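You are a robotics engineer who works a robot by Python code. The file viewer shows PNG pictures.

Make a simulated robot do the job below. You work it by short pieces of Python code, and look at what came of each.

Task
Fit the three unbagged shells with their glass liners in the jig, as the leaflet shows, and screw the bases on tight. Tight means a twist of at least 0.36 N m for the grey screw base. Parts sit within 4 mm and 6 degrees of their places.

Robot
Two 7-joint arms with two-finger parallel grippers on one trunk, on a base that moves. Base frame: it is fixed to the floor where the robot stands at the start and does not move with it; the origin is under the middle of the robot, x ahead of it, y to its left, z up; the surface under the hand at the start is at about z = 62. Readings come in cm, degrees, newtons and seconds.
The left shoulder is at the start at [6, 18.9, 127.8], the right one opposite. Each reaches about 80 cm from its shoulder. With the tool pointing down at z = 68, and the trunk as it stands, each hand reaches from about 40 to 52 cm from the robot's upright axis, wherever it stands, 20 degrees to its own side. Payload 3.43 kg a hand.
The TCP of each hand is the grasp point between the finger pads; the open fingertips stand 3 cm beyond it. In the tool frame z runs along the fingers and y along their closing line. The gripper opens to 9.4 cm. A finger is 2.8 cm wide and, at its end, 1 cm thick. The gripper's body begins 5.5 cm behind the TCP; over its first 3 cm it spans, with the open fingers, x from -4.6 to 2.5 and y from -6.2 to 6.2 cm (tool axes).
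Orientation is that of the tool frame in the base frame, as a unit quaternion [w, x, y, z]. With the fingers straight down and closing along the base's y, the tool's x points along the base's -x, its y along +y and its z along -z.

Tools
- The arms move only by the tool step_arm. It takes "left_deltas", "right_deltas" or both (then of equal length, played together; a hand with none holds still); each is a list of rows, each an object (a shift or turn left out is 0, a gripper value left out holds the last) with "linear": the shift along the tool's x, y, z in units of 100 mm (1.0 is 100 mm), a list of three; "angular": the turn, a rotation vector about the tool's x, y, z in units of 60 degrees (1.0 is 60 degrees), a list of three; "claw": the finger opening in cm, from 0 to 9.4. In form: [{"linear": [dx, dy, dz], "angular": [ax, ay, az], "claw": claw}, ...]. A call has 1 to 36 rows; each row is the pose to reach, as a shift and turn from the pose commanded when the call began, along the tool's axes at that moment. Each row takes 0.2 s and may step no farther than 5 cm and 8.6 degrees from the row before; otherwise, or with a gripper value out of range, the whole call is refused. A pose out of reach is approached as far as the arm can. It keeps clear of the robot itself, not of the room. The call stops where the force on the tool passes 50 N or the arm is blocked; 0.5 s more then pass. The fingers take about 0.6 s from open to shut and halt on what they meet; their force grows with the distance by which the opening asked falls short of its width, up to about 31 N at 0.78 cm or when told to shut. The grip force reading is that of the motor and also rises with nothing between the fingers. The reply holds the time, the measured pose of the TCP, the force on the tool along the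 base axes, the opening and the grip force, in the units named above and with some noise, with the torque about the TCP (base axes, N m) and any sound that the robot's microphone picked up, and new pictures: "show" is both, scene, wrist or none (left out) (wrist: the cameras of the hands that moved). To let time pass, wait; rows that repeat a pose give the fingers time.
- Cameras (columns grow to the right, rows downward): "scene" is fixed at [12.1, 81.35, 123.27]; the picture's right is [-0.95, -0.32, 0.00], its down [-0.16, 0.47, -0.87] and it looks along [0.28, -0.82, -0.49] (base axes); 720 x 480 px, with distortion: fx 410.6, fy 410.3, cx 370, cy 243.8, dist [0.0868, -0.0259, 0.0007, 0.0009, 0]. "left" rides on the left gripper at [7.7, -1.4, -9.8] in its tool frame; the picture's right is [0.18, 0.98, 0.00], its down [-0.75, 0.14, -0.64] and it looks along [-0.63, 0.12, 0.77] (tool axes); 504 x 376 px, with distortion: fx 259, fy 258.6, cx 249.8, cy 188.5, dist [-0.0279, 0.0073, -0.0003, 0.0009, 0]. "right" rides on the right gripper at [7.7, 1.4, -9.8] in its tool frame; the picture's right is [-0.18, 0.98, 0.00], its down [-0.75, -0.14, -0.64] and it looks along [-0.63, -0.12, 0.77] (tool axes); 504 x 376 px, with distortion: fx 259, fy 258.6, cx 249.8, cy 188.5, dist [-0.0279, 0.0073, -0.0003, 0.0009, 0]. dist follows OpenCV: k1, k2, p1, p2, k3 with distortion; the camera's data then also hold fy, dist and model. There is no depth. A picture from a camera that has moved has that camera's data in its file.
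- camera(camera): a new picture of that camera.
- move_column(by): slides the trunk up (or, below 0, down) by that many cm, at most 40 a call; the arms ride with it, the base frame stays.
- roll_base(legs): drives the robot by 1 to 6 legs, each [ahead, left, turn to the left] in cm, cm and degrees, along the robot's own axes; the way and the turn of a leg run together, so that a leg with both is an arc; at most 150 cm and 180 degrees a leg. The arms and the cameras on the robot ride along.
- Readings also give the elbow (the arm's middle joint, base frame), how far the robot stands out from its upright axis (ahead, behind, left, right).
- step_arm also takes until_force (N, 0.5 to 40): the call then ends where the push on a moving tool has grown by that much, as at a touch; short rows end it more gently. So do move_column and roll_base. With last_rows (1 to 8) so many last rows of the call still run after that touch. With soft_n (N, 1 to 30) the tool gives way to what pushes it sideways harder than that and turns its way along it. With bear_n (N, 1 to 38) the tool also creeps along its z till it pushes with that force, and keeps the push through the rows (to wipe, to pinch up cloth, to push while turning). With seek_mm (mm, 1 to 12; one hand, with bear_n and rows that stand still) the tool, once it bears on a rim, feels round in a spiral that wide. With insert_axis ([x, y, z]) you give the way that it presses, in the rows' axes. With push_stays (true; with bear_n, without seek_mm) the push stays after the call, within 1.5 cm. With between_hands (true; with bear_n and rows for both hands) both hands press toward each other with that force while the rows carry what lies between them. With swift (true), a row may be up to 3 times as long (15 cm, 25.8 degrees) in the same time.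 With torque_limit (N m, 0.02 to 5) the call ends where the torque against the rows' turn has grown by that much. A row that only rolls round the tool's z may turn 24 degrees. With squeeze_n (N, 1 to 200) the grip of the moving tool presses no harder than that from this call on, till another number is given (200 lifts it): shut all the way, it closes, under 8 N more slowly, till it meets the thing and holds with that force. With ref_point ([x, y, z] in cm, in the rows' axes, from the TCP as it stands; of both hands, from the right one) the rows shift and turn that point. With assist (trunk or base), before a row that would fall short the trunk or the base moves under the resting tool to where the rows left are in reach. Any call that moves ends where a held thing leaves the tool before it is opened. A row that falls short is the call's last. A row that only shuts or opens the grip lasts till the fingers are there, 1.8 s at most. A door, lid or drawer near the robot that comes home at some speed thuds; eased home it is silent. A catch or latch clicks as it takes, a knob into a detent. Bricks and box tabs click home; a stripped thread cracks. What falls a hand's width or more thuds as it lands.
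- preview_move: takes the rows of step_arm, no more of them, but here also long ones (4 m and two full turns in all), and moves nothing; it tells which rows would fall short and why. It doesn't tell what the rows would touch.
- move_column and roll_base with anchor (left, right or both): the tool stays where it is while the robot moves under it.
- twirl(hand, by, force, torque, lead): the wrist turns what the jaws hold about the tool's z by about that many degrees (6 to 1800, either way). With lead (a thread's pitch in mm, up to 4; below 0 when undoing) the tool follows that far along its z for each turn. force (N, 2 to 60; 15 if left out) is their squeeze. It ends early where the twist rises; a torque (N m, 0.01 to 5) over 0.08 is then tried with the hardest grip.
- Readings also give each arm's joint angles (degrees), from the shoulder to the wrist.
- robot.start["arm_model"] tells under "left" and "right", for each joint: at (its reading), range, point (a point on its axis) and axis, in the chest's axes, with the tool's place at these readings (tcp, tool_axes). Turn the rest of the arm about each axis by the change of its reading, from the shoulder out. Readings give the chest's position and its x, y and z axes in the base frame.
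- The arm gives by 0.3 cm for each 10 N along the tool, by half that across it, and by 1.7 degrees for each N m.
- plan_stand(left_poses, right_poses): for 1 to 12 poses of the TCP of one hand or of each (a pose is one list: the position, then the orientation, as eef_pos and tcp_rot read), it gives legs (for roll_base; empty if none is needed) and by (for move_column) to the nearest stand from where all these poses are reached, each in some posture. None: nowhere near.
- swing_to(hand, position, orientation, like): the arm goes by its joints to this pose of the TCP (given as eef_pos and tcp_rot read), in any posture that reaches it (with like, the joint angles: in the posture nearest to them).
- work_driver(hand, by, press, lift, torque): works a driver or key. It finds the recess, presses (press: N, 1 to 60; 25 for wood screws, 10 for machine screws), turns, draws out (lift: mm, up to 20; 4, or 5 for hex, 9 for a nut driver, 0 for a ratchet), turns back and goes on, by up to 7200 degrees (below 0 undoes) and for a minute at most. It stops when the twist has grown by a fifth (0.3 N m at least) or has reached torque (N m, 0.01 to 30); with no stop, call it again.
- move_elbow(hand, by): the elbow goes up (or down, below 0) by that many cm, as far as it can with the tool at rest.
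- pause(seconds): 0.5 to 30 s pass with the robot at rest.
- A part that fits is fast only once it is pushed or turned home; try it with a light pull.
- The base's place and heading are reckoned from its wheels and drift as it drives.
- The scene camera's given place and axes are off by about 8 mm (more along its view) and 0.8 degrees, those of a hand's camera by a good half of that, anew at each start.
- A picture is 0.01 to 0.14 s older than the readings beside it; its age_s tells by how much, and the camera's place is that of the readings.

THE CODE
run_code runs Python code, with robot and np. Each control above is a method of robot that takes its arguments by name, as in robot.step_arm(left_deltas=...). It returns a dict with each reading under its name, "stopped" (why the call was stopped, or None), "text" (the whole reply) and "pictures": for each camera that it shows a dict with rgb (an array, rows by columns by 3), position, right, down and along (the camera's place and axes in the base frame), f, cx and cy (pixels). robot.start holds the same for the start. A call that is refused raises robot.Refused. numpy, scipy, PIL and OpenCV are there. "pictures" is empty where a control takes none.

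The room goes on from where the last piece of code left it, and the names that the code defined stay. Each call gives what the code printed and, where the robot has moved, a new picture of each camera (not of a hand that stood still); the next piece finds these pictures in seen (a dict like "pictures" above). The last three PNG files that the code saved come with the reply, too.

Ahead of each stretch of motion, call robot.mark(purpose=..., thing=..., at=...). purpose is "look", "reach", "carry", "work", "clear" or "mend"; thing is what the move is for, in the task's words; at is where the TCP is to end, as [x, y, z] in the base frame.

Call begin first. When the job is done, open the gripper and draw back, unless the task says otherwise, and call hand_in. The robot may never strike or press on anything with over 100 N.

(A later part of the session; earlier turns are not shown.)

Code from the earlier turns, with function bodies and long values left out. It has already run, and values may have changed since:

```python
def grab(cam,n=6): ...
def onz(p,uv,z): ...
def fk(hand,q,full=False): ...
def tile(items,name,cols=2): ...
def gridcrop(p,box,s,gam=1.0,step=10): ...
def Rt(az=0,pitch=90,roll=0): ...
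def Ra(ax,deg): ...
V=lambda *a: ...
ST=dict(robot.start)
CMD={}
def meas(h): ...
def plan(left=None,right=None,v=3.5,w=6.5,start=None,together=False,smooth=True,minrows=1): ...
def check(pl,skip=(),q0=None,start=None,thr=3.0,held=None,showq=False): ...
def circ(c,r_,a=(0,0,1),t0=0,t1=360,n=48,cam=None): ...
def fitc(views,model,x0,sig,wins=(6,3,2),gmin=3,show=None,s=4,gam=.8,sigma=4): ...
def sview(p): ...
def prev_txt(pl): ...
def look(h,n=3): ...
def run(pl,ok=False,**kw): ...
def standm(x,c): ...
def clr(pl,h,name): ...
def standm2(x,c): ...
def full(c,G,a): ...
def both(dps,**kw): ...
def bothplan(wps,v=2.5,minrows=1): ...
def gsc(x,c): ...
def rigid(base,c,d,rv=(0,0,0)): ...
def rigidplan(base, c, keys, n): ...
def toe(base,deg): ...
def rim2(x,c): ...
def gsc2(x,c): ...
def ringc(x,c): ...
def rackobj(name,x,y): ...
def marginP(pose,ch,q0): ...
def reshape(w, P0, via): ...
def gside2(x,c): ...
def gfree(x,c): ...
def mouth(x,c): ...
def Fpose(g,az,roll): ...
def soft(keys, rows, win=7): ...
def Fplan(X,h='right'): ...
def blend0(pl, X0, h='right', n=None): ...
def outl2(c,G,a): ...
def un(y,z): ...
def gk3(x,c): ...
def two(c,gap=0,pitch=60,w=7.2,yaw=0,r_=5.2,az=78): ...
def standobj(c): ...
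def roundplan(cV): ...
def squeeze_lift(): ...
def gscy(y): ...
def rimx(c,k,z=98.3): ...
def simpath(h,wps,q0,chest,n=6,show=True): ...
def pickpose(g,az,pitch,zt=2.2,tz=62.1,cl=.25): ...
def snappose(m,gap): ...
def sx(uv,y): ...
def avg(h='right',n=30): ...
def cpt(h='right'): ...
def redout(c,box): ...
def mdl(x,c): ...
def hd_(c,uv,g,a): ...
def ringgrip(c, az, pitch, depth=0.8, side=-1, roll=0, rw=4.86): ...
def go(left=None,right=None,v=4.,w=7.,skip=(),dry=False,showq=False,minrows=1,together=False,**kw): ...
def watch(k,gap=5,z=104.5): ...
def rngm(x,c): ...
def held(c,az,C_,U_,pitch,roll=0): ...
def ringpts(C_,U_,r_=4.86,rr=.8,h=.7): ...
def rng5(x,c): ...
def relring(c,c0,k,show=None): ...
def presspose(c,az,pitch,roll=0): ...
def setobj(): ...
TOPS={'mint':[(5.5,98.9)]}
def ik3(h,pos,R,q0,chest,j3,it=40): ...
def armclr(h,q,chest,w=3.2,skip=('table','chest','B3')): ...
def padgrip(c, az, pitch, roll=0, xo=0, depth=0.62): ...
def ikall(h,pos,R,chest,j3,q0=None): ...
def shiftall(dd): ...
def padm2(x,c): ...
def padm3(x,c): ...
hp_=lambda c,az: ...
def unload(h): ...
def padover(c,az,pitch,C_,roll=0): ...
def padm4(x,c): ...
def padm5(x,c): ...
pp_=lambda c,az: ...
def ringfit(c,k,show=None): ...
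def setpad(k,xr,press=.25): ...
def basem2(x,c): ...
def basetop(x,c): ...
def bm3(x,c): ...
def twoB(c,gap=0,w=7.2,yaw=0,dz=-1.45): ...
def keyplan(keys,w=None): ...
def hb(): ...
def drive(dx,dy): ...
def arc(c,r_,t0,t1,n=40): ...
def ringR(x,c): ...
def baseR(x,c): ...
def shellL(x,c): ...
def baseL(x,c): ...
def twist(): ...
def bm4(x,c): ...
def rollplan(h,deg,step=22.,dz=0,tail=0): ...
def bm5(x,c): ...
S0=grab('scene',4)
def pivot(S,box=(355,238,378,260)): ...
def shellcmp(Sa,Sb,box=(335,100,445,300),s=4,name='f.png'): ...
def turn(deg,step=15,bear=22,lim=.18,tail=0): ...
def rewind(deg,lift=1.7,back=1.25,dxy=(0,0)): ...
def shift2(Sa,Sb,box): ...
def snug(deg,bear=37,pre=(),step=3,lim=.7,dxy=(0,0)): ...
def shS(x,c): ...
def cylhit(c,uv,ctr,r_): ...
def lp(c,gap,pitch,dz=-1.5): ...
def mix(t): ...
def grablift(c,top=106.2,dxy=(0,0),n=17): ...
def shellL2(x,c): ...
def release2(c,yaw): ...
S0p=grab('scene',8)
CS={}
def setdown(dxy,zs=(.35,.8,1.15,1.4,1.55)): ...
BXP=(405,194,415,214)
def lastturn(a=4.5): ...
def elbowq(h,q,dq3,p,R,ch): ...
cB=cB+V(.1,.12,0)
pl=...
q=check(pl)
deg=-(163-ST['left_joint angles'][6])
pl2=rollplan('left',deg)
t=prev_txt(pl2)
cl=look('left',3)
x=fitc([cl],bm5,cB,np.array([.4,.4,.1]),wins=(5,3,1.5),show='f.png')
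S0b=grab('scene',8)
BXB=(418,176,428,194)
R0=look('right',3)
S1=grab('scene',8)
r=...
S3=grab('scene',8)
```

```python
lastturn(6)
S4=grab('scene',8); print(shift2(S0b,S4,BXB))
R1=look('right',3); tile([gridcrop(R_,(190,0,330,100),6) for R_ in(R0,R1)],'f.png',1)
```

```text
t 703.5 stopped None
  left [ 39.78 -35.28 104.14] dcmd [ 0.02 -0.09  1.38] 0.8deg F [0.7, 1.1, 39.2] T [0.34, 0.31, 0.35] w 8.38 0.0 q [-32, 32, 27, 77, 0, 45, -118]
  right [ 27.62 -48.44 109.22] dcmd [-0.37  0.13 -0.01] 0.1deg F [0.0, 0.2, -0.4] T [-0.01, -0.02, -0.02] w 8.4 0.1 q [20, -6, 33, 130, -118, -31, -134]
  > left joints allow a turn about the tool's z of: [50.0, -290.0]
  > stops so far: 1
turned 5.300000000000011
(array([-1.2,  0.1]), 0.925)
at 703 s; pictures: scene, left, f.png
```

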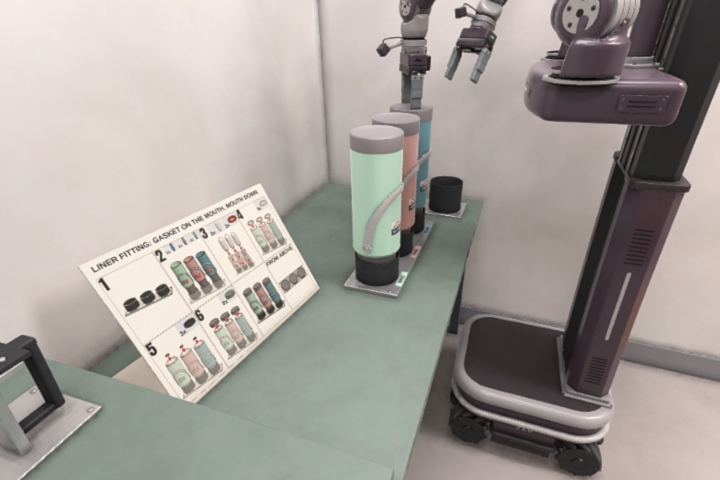

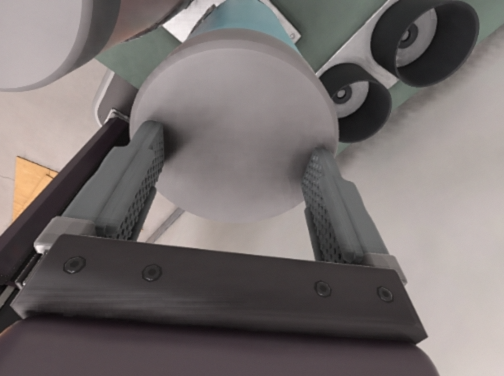

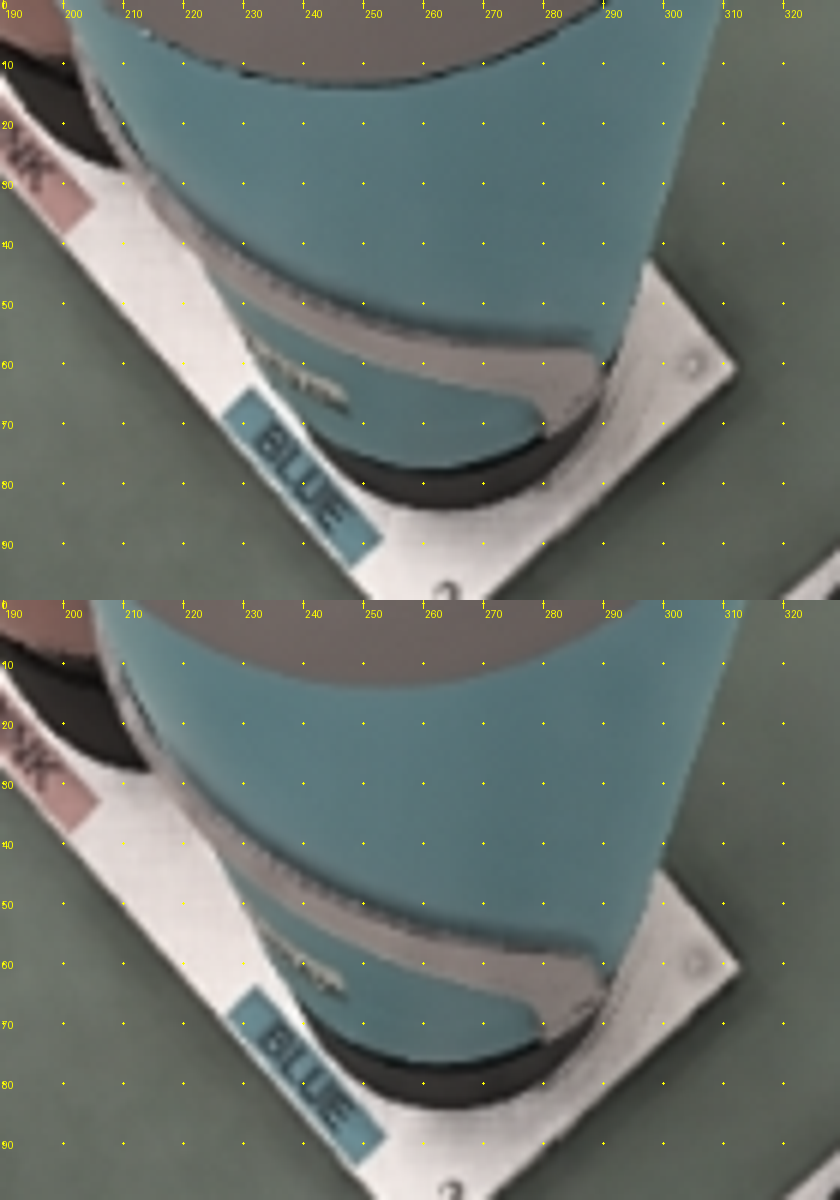

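```python
p,R=CMD['left']; j0=ST['left_joint angles'][6]
r=run({'left':(np.array([p,p]),np.array([R@Ra('z',.9),R@Ra('z',2.0)]),np.full(2,8.4))},ok=True,bear_n=38); print(j0-ST['left_joint angles'][6])
S5=grab('scene',8); print(shift2(S0b,S5,BXB))
```

```text
t 704.4 stopped None
  left [ 39.76 -35.28 104.14] dcmd [-0.02  0.    0.  ] 0.3deg F [1.0, -0.3, 36.0] T [0.32, 0.48, 0.45] w 8.38 0.0 q [-32, 32, 27, 77, 0, 44, -120]
  right [ 27.64 -48.44 109.22] dcmd [-0.35  0.13 -0.01] 0.1deg F [0.0, -0.4, 0.7] T [0.06, 0.02, -0.01] w 8.4 0.0 q [20, -6, 33, 130, -118, -31, -134]
  > left joints allow a turn about the tool's z of: [50.0, -290.0]
  > stops so far: 1
1.7999999999999972
(array([-1.3,  0.2]), 0.895)
at 704 s; pictures: scene
```

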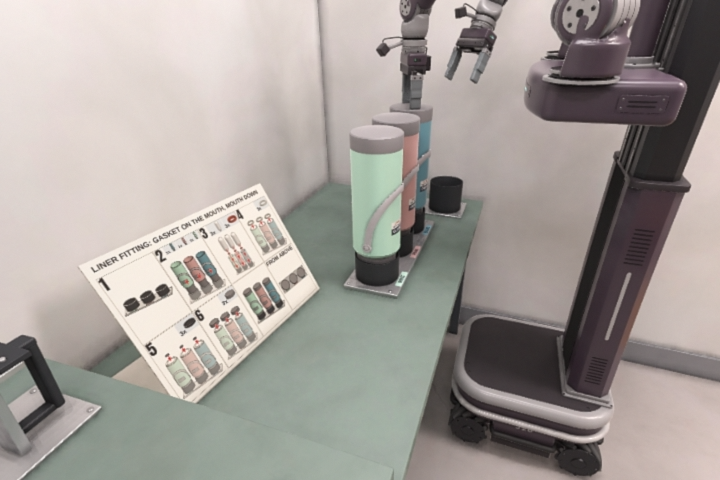

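```python
TOPS['blue']=[(6.05,101.1)]; setobj(); unload('left')
robot.mark(purpose='clear',thing='third grey screw base',at=[27.0,-24.0,111.0])
p,R=CMD['left']
pl=plan(left=[(p+V(0,0,4.5),R,8.8),(V(35,-31,110.5),Ra('z',12)@R,9.2),(V(26.5,-24,111),Ra('z',35)@R,9.2)],v=3.5,w=7)
q=check(pl,skip=('blueJ',),showq=4); t=prev_txt(pl); print(t); assert 'every row' in t
r=run(pl)
SF=grab('scene',8); cl=look('left',3); cr=look('right',3)
gridcrop(SF,(330,90,470,300),5).save('f.png')
```

```text
left 0 [ 40. -35. 104.] [ -32.   32.   27.   76.   -0.   44. -120.] 0.0 0.0
left 4 [ 34. -30. 111.] [ -30.   13.   27.   96.   -0.   44. -107.] 0.0 0.0
left 8 [ 26. -24. 111.] [-27.  -3.  29. 117.  -0.  37. -90.] 0.0 0.0
rows 9 ikerr {'left': [0.0, 0.0]} near {}
every row is in reach
t 707.3 stopped None
  left [ 26.87 -23.88 110.79] dcmd [ 0.37  0.12 -0.21] 1.2deg F [-1.4, 0.2, 0.1] T [0.0, 0.02, -0.06] w 9.08 0.0 q [-27, -6, 35, 114, 0, 37, -92]
  right [ 28.02 -48.4  109.19] dcmd [ 0.03  0.17 -0.04] 0.2deg F [0.0, 1.0, -0.6] T [0.0, -0.02, -0.02] w 8.4 0.1 q [20, -6, 33, 130, -118, -31, -134]
  > left joints allow a turn about the tool's z of: [80.0, -260.0]
  > stops so far: 1
at 707 s; pictures: scene, left, f.png
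```

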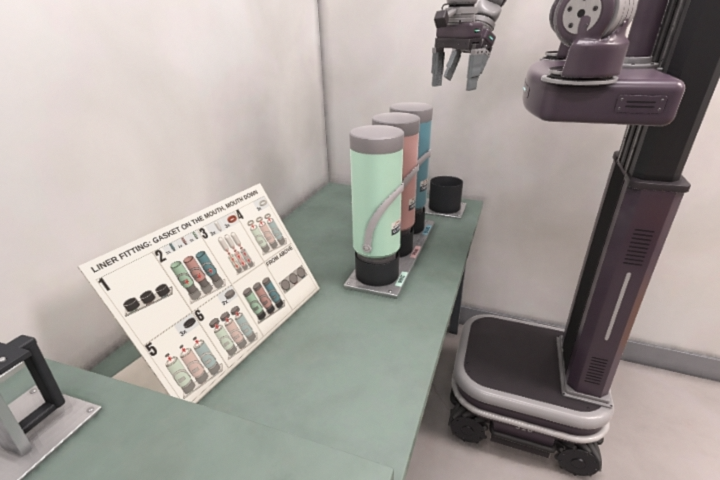

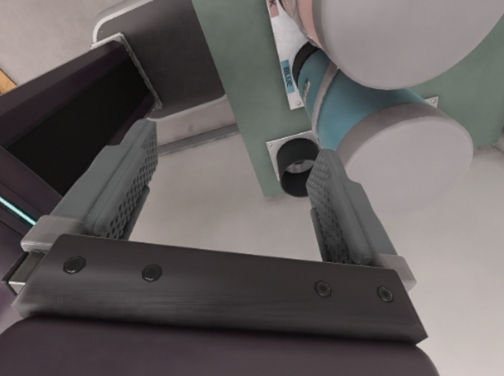

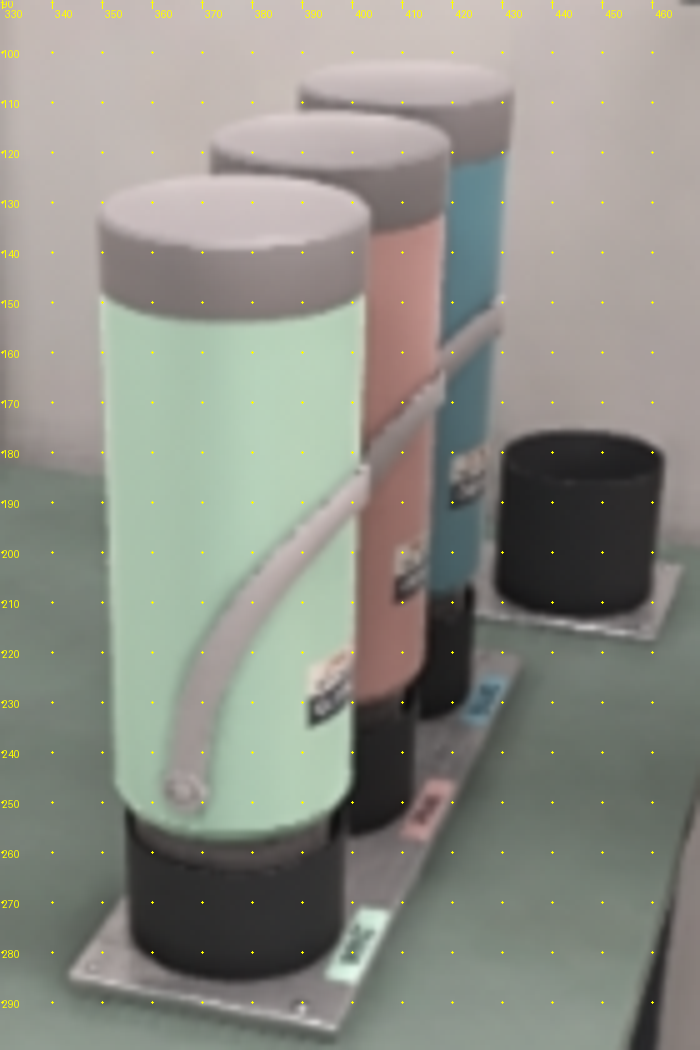

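```python
SF=grab('scene',12); gridcrop(SF,(385,170,440,240),14,step=5).save('g.png'); sv=sview(SF)
a=onz(sv,(396.7,295.3),62.6); b=onz(sv,(433.7,220.8),62.6); print(a,b,'jig line, deg cw from +y',np.degrees(np.arctan2(a[0]-b[0],a[1]-b[1])))
print('mint',shift2(S0,SF,(388,218,398,237)),'pink',shift2(S0p,SF,BXP),'blue',shift2(S0p,SF,BXB))
for k in CS:
    x=fitc([sv],lambda x,c:[circ(V(x[0],CS[k][1],x[1]),5.85,cam=c,t0=115,t1=245,n=30)],np.r_[CS[k][0],101.],np.array([.5,.5]),wins=(3,1.5))
```

```text
[32.54  0.21 62.6 ] [ 31.92 -45.07  62.6 ] jig line, deg cw from +y 0.7760733173595767
mint (array([ 0.1, -0.3]), 0.986) pink (array([-0.5,  0.1]), 0.936) blue (array([-1.4,  0.3]), 0.91)
fit [ 39.9  101.27] n 30 med 0.06 px
fit [ 39.75 101.24] n 30 med 0.05 px
fit [ 39.44 101.33] n 30 med 0.05 px
at 707 s; pictures: g.png
```

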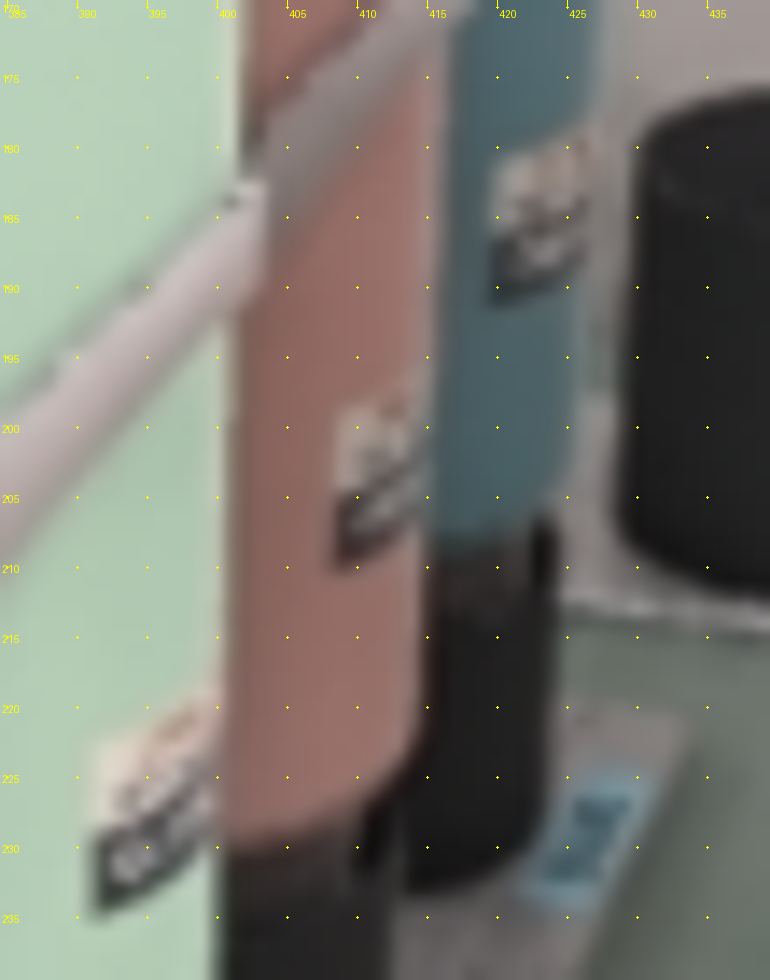

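Request:
hand_in()

```text
Handed in.
```

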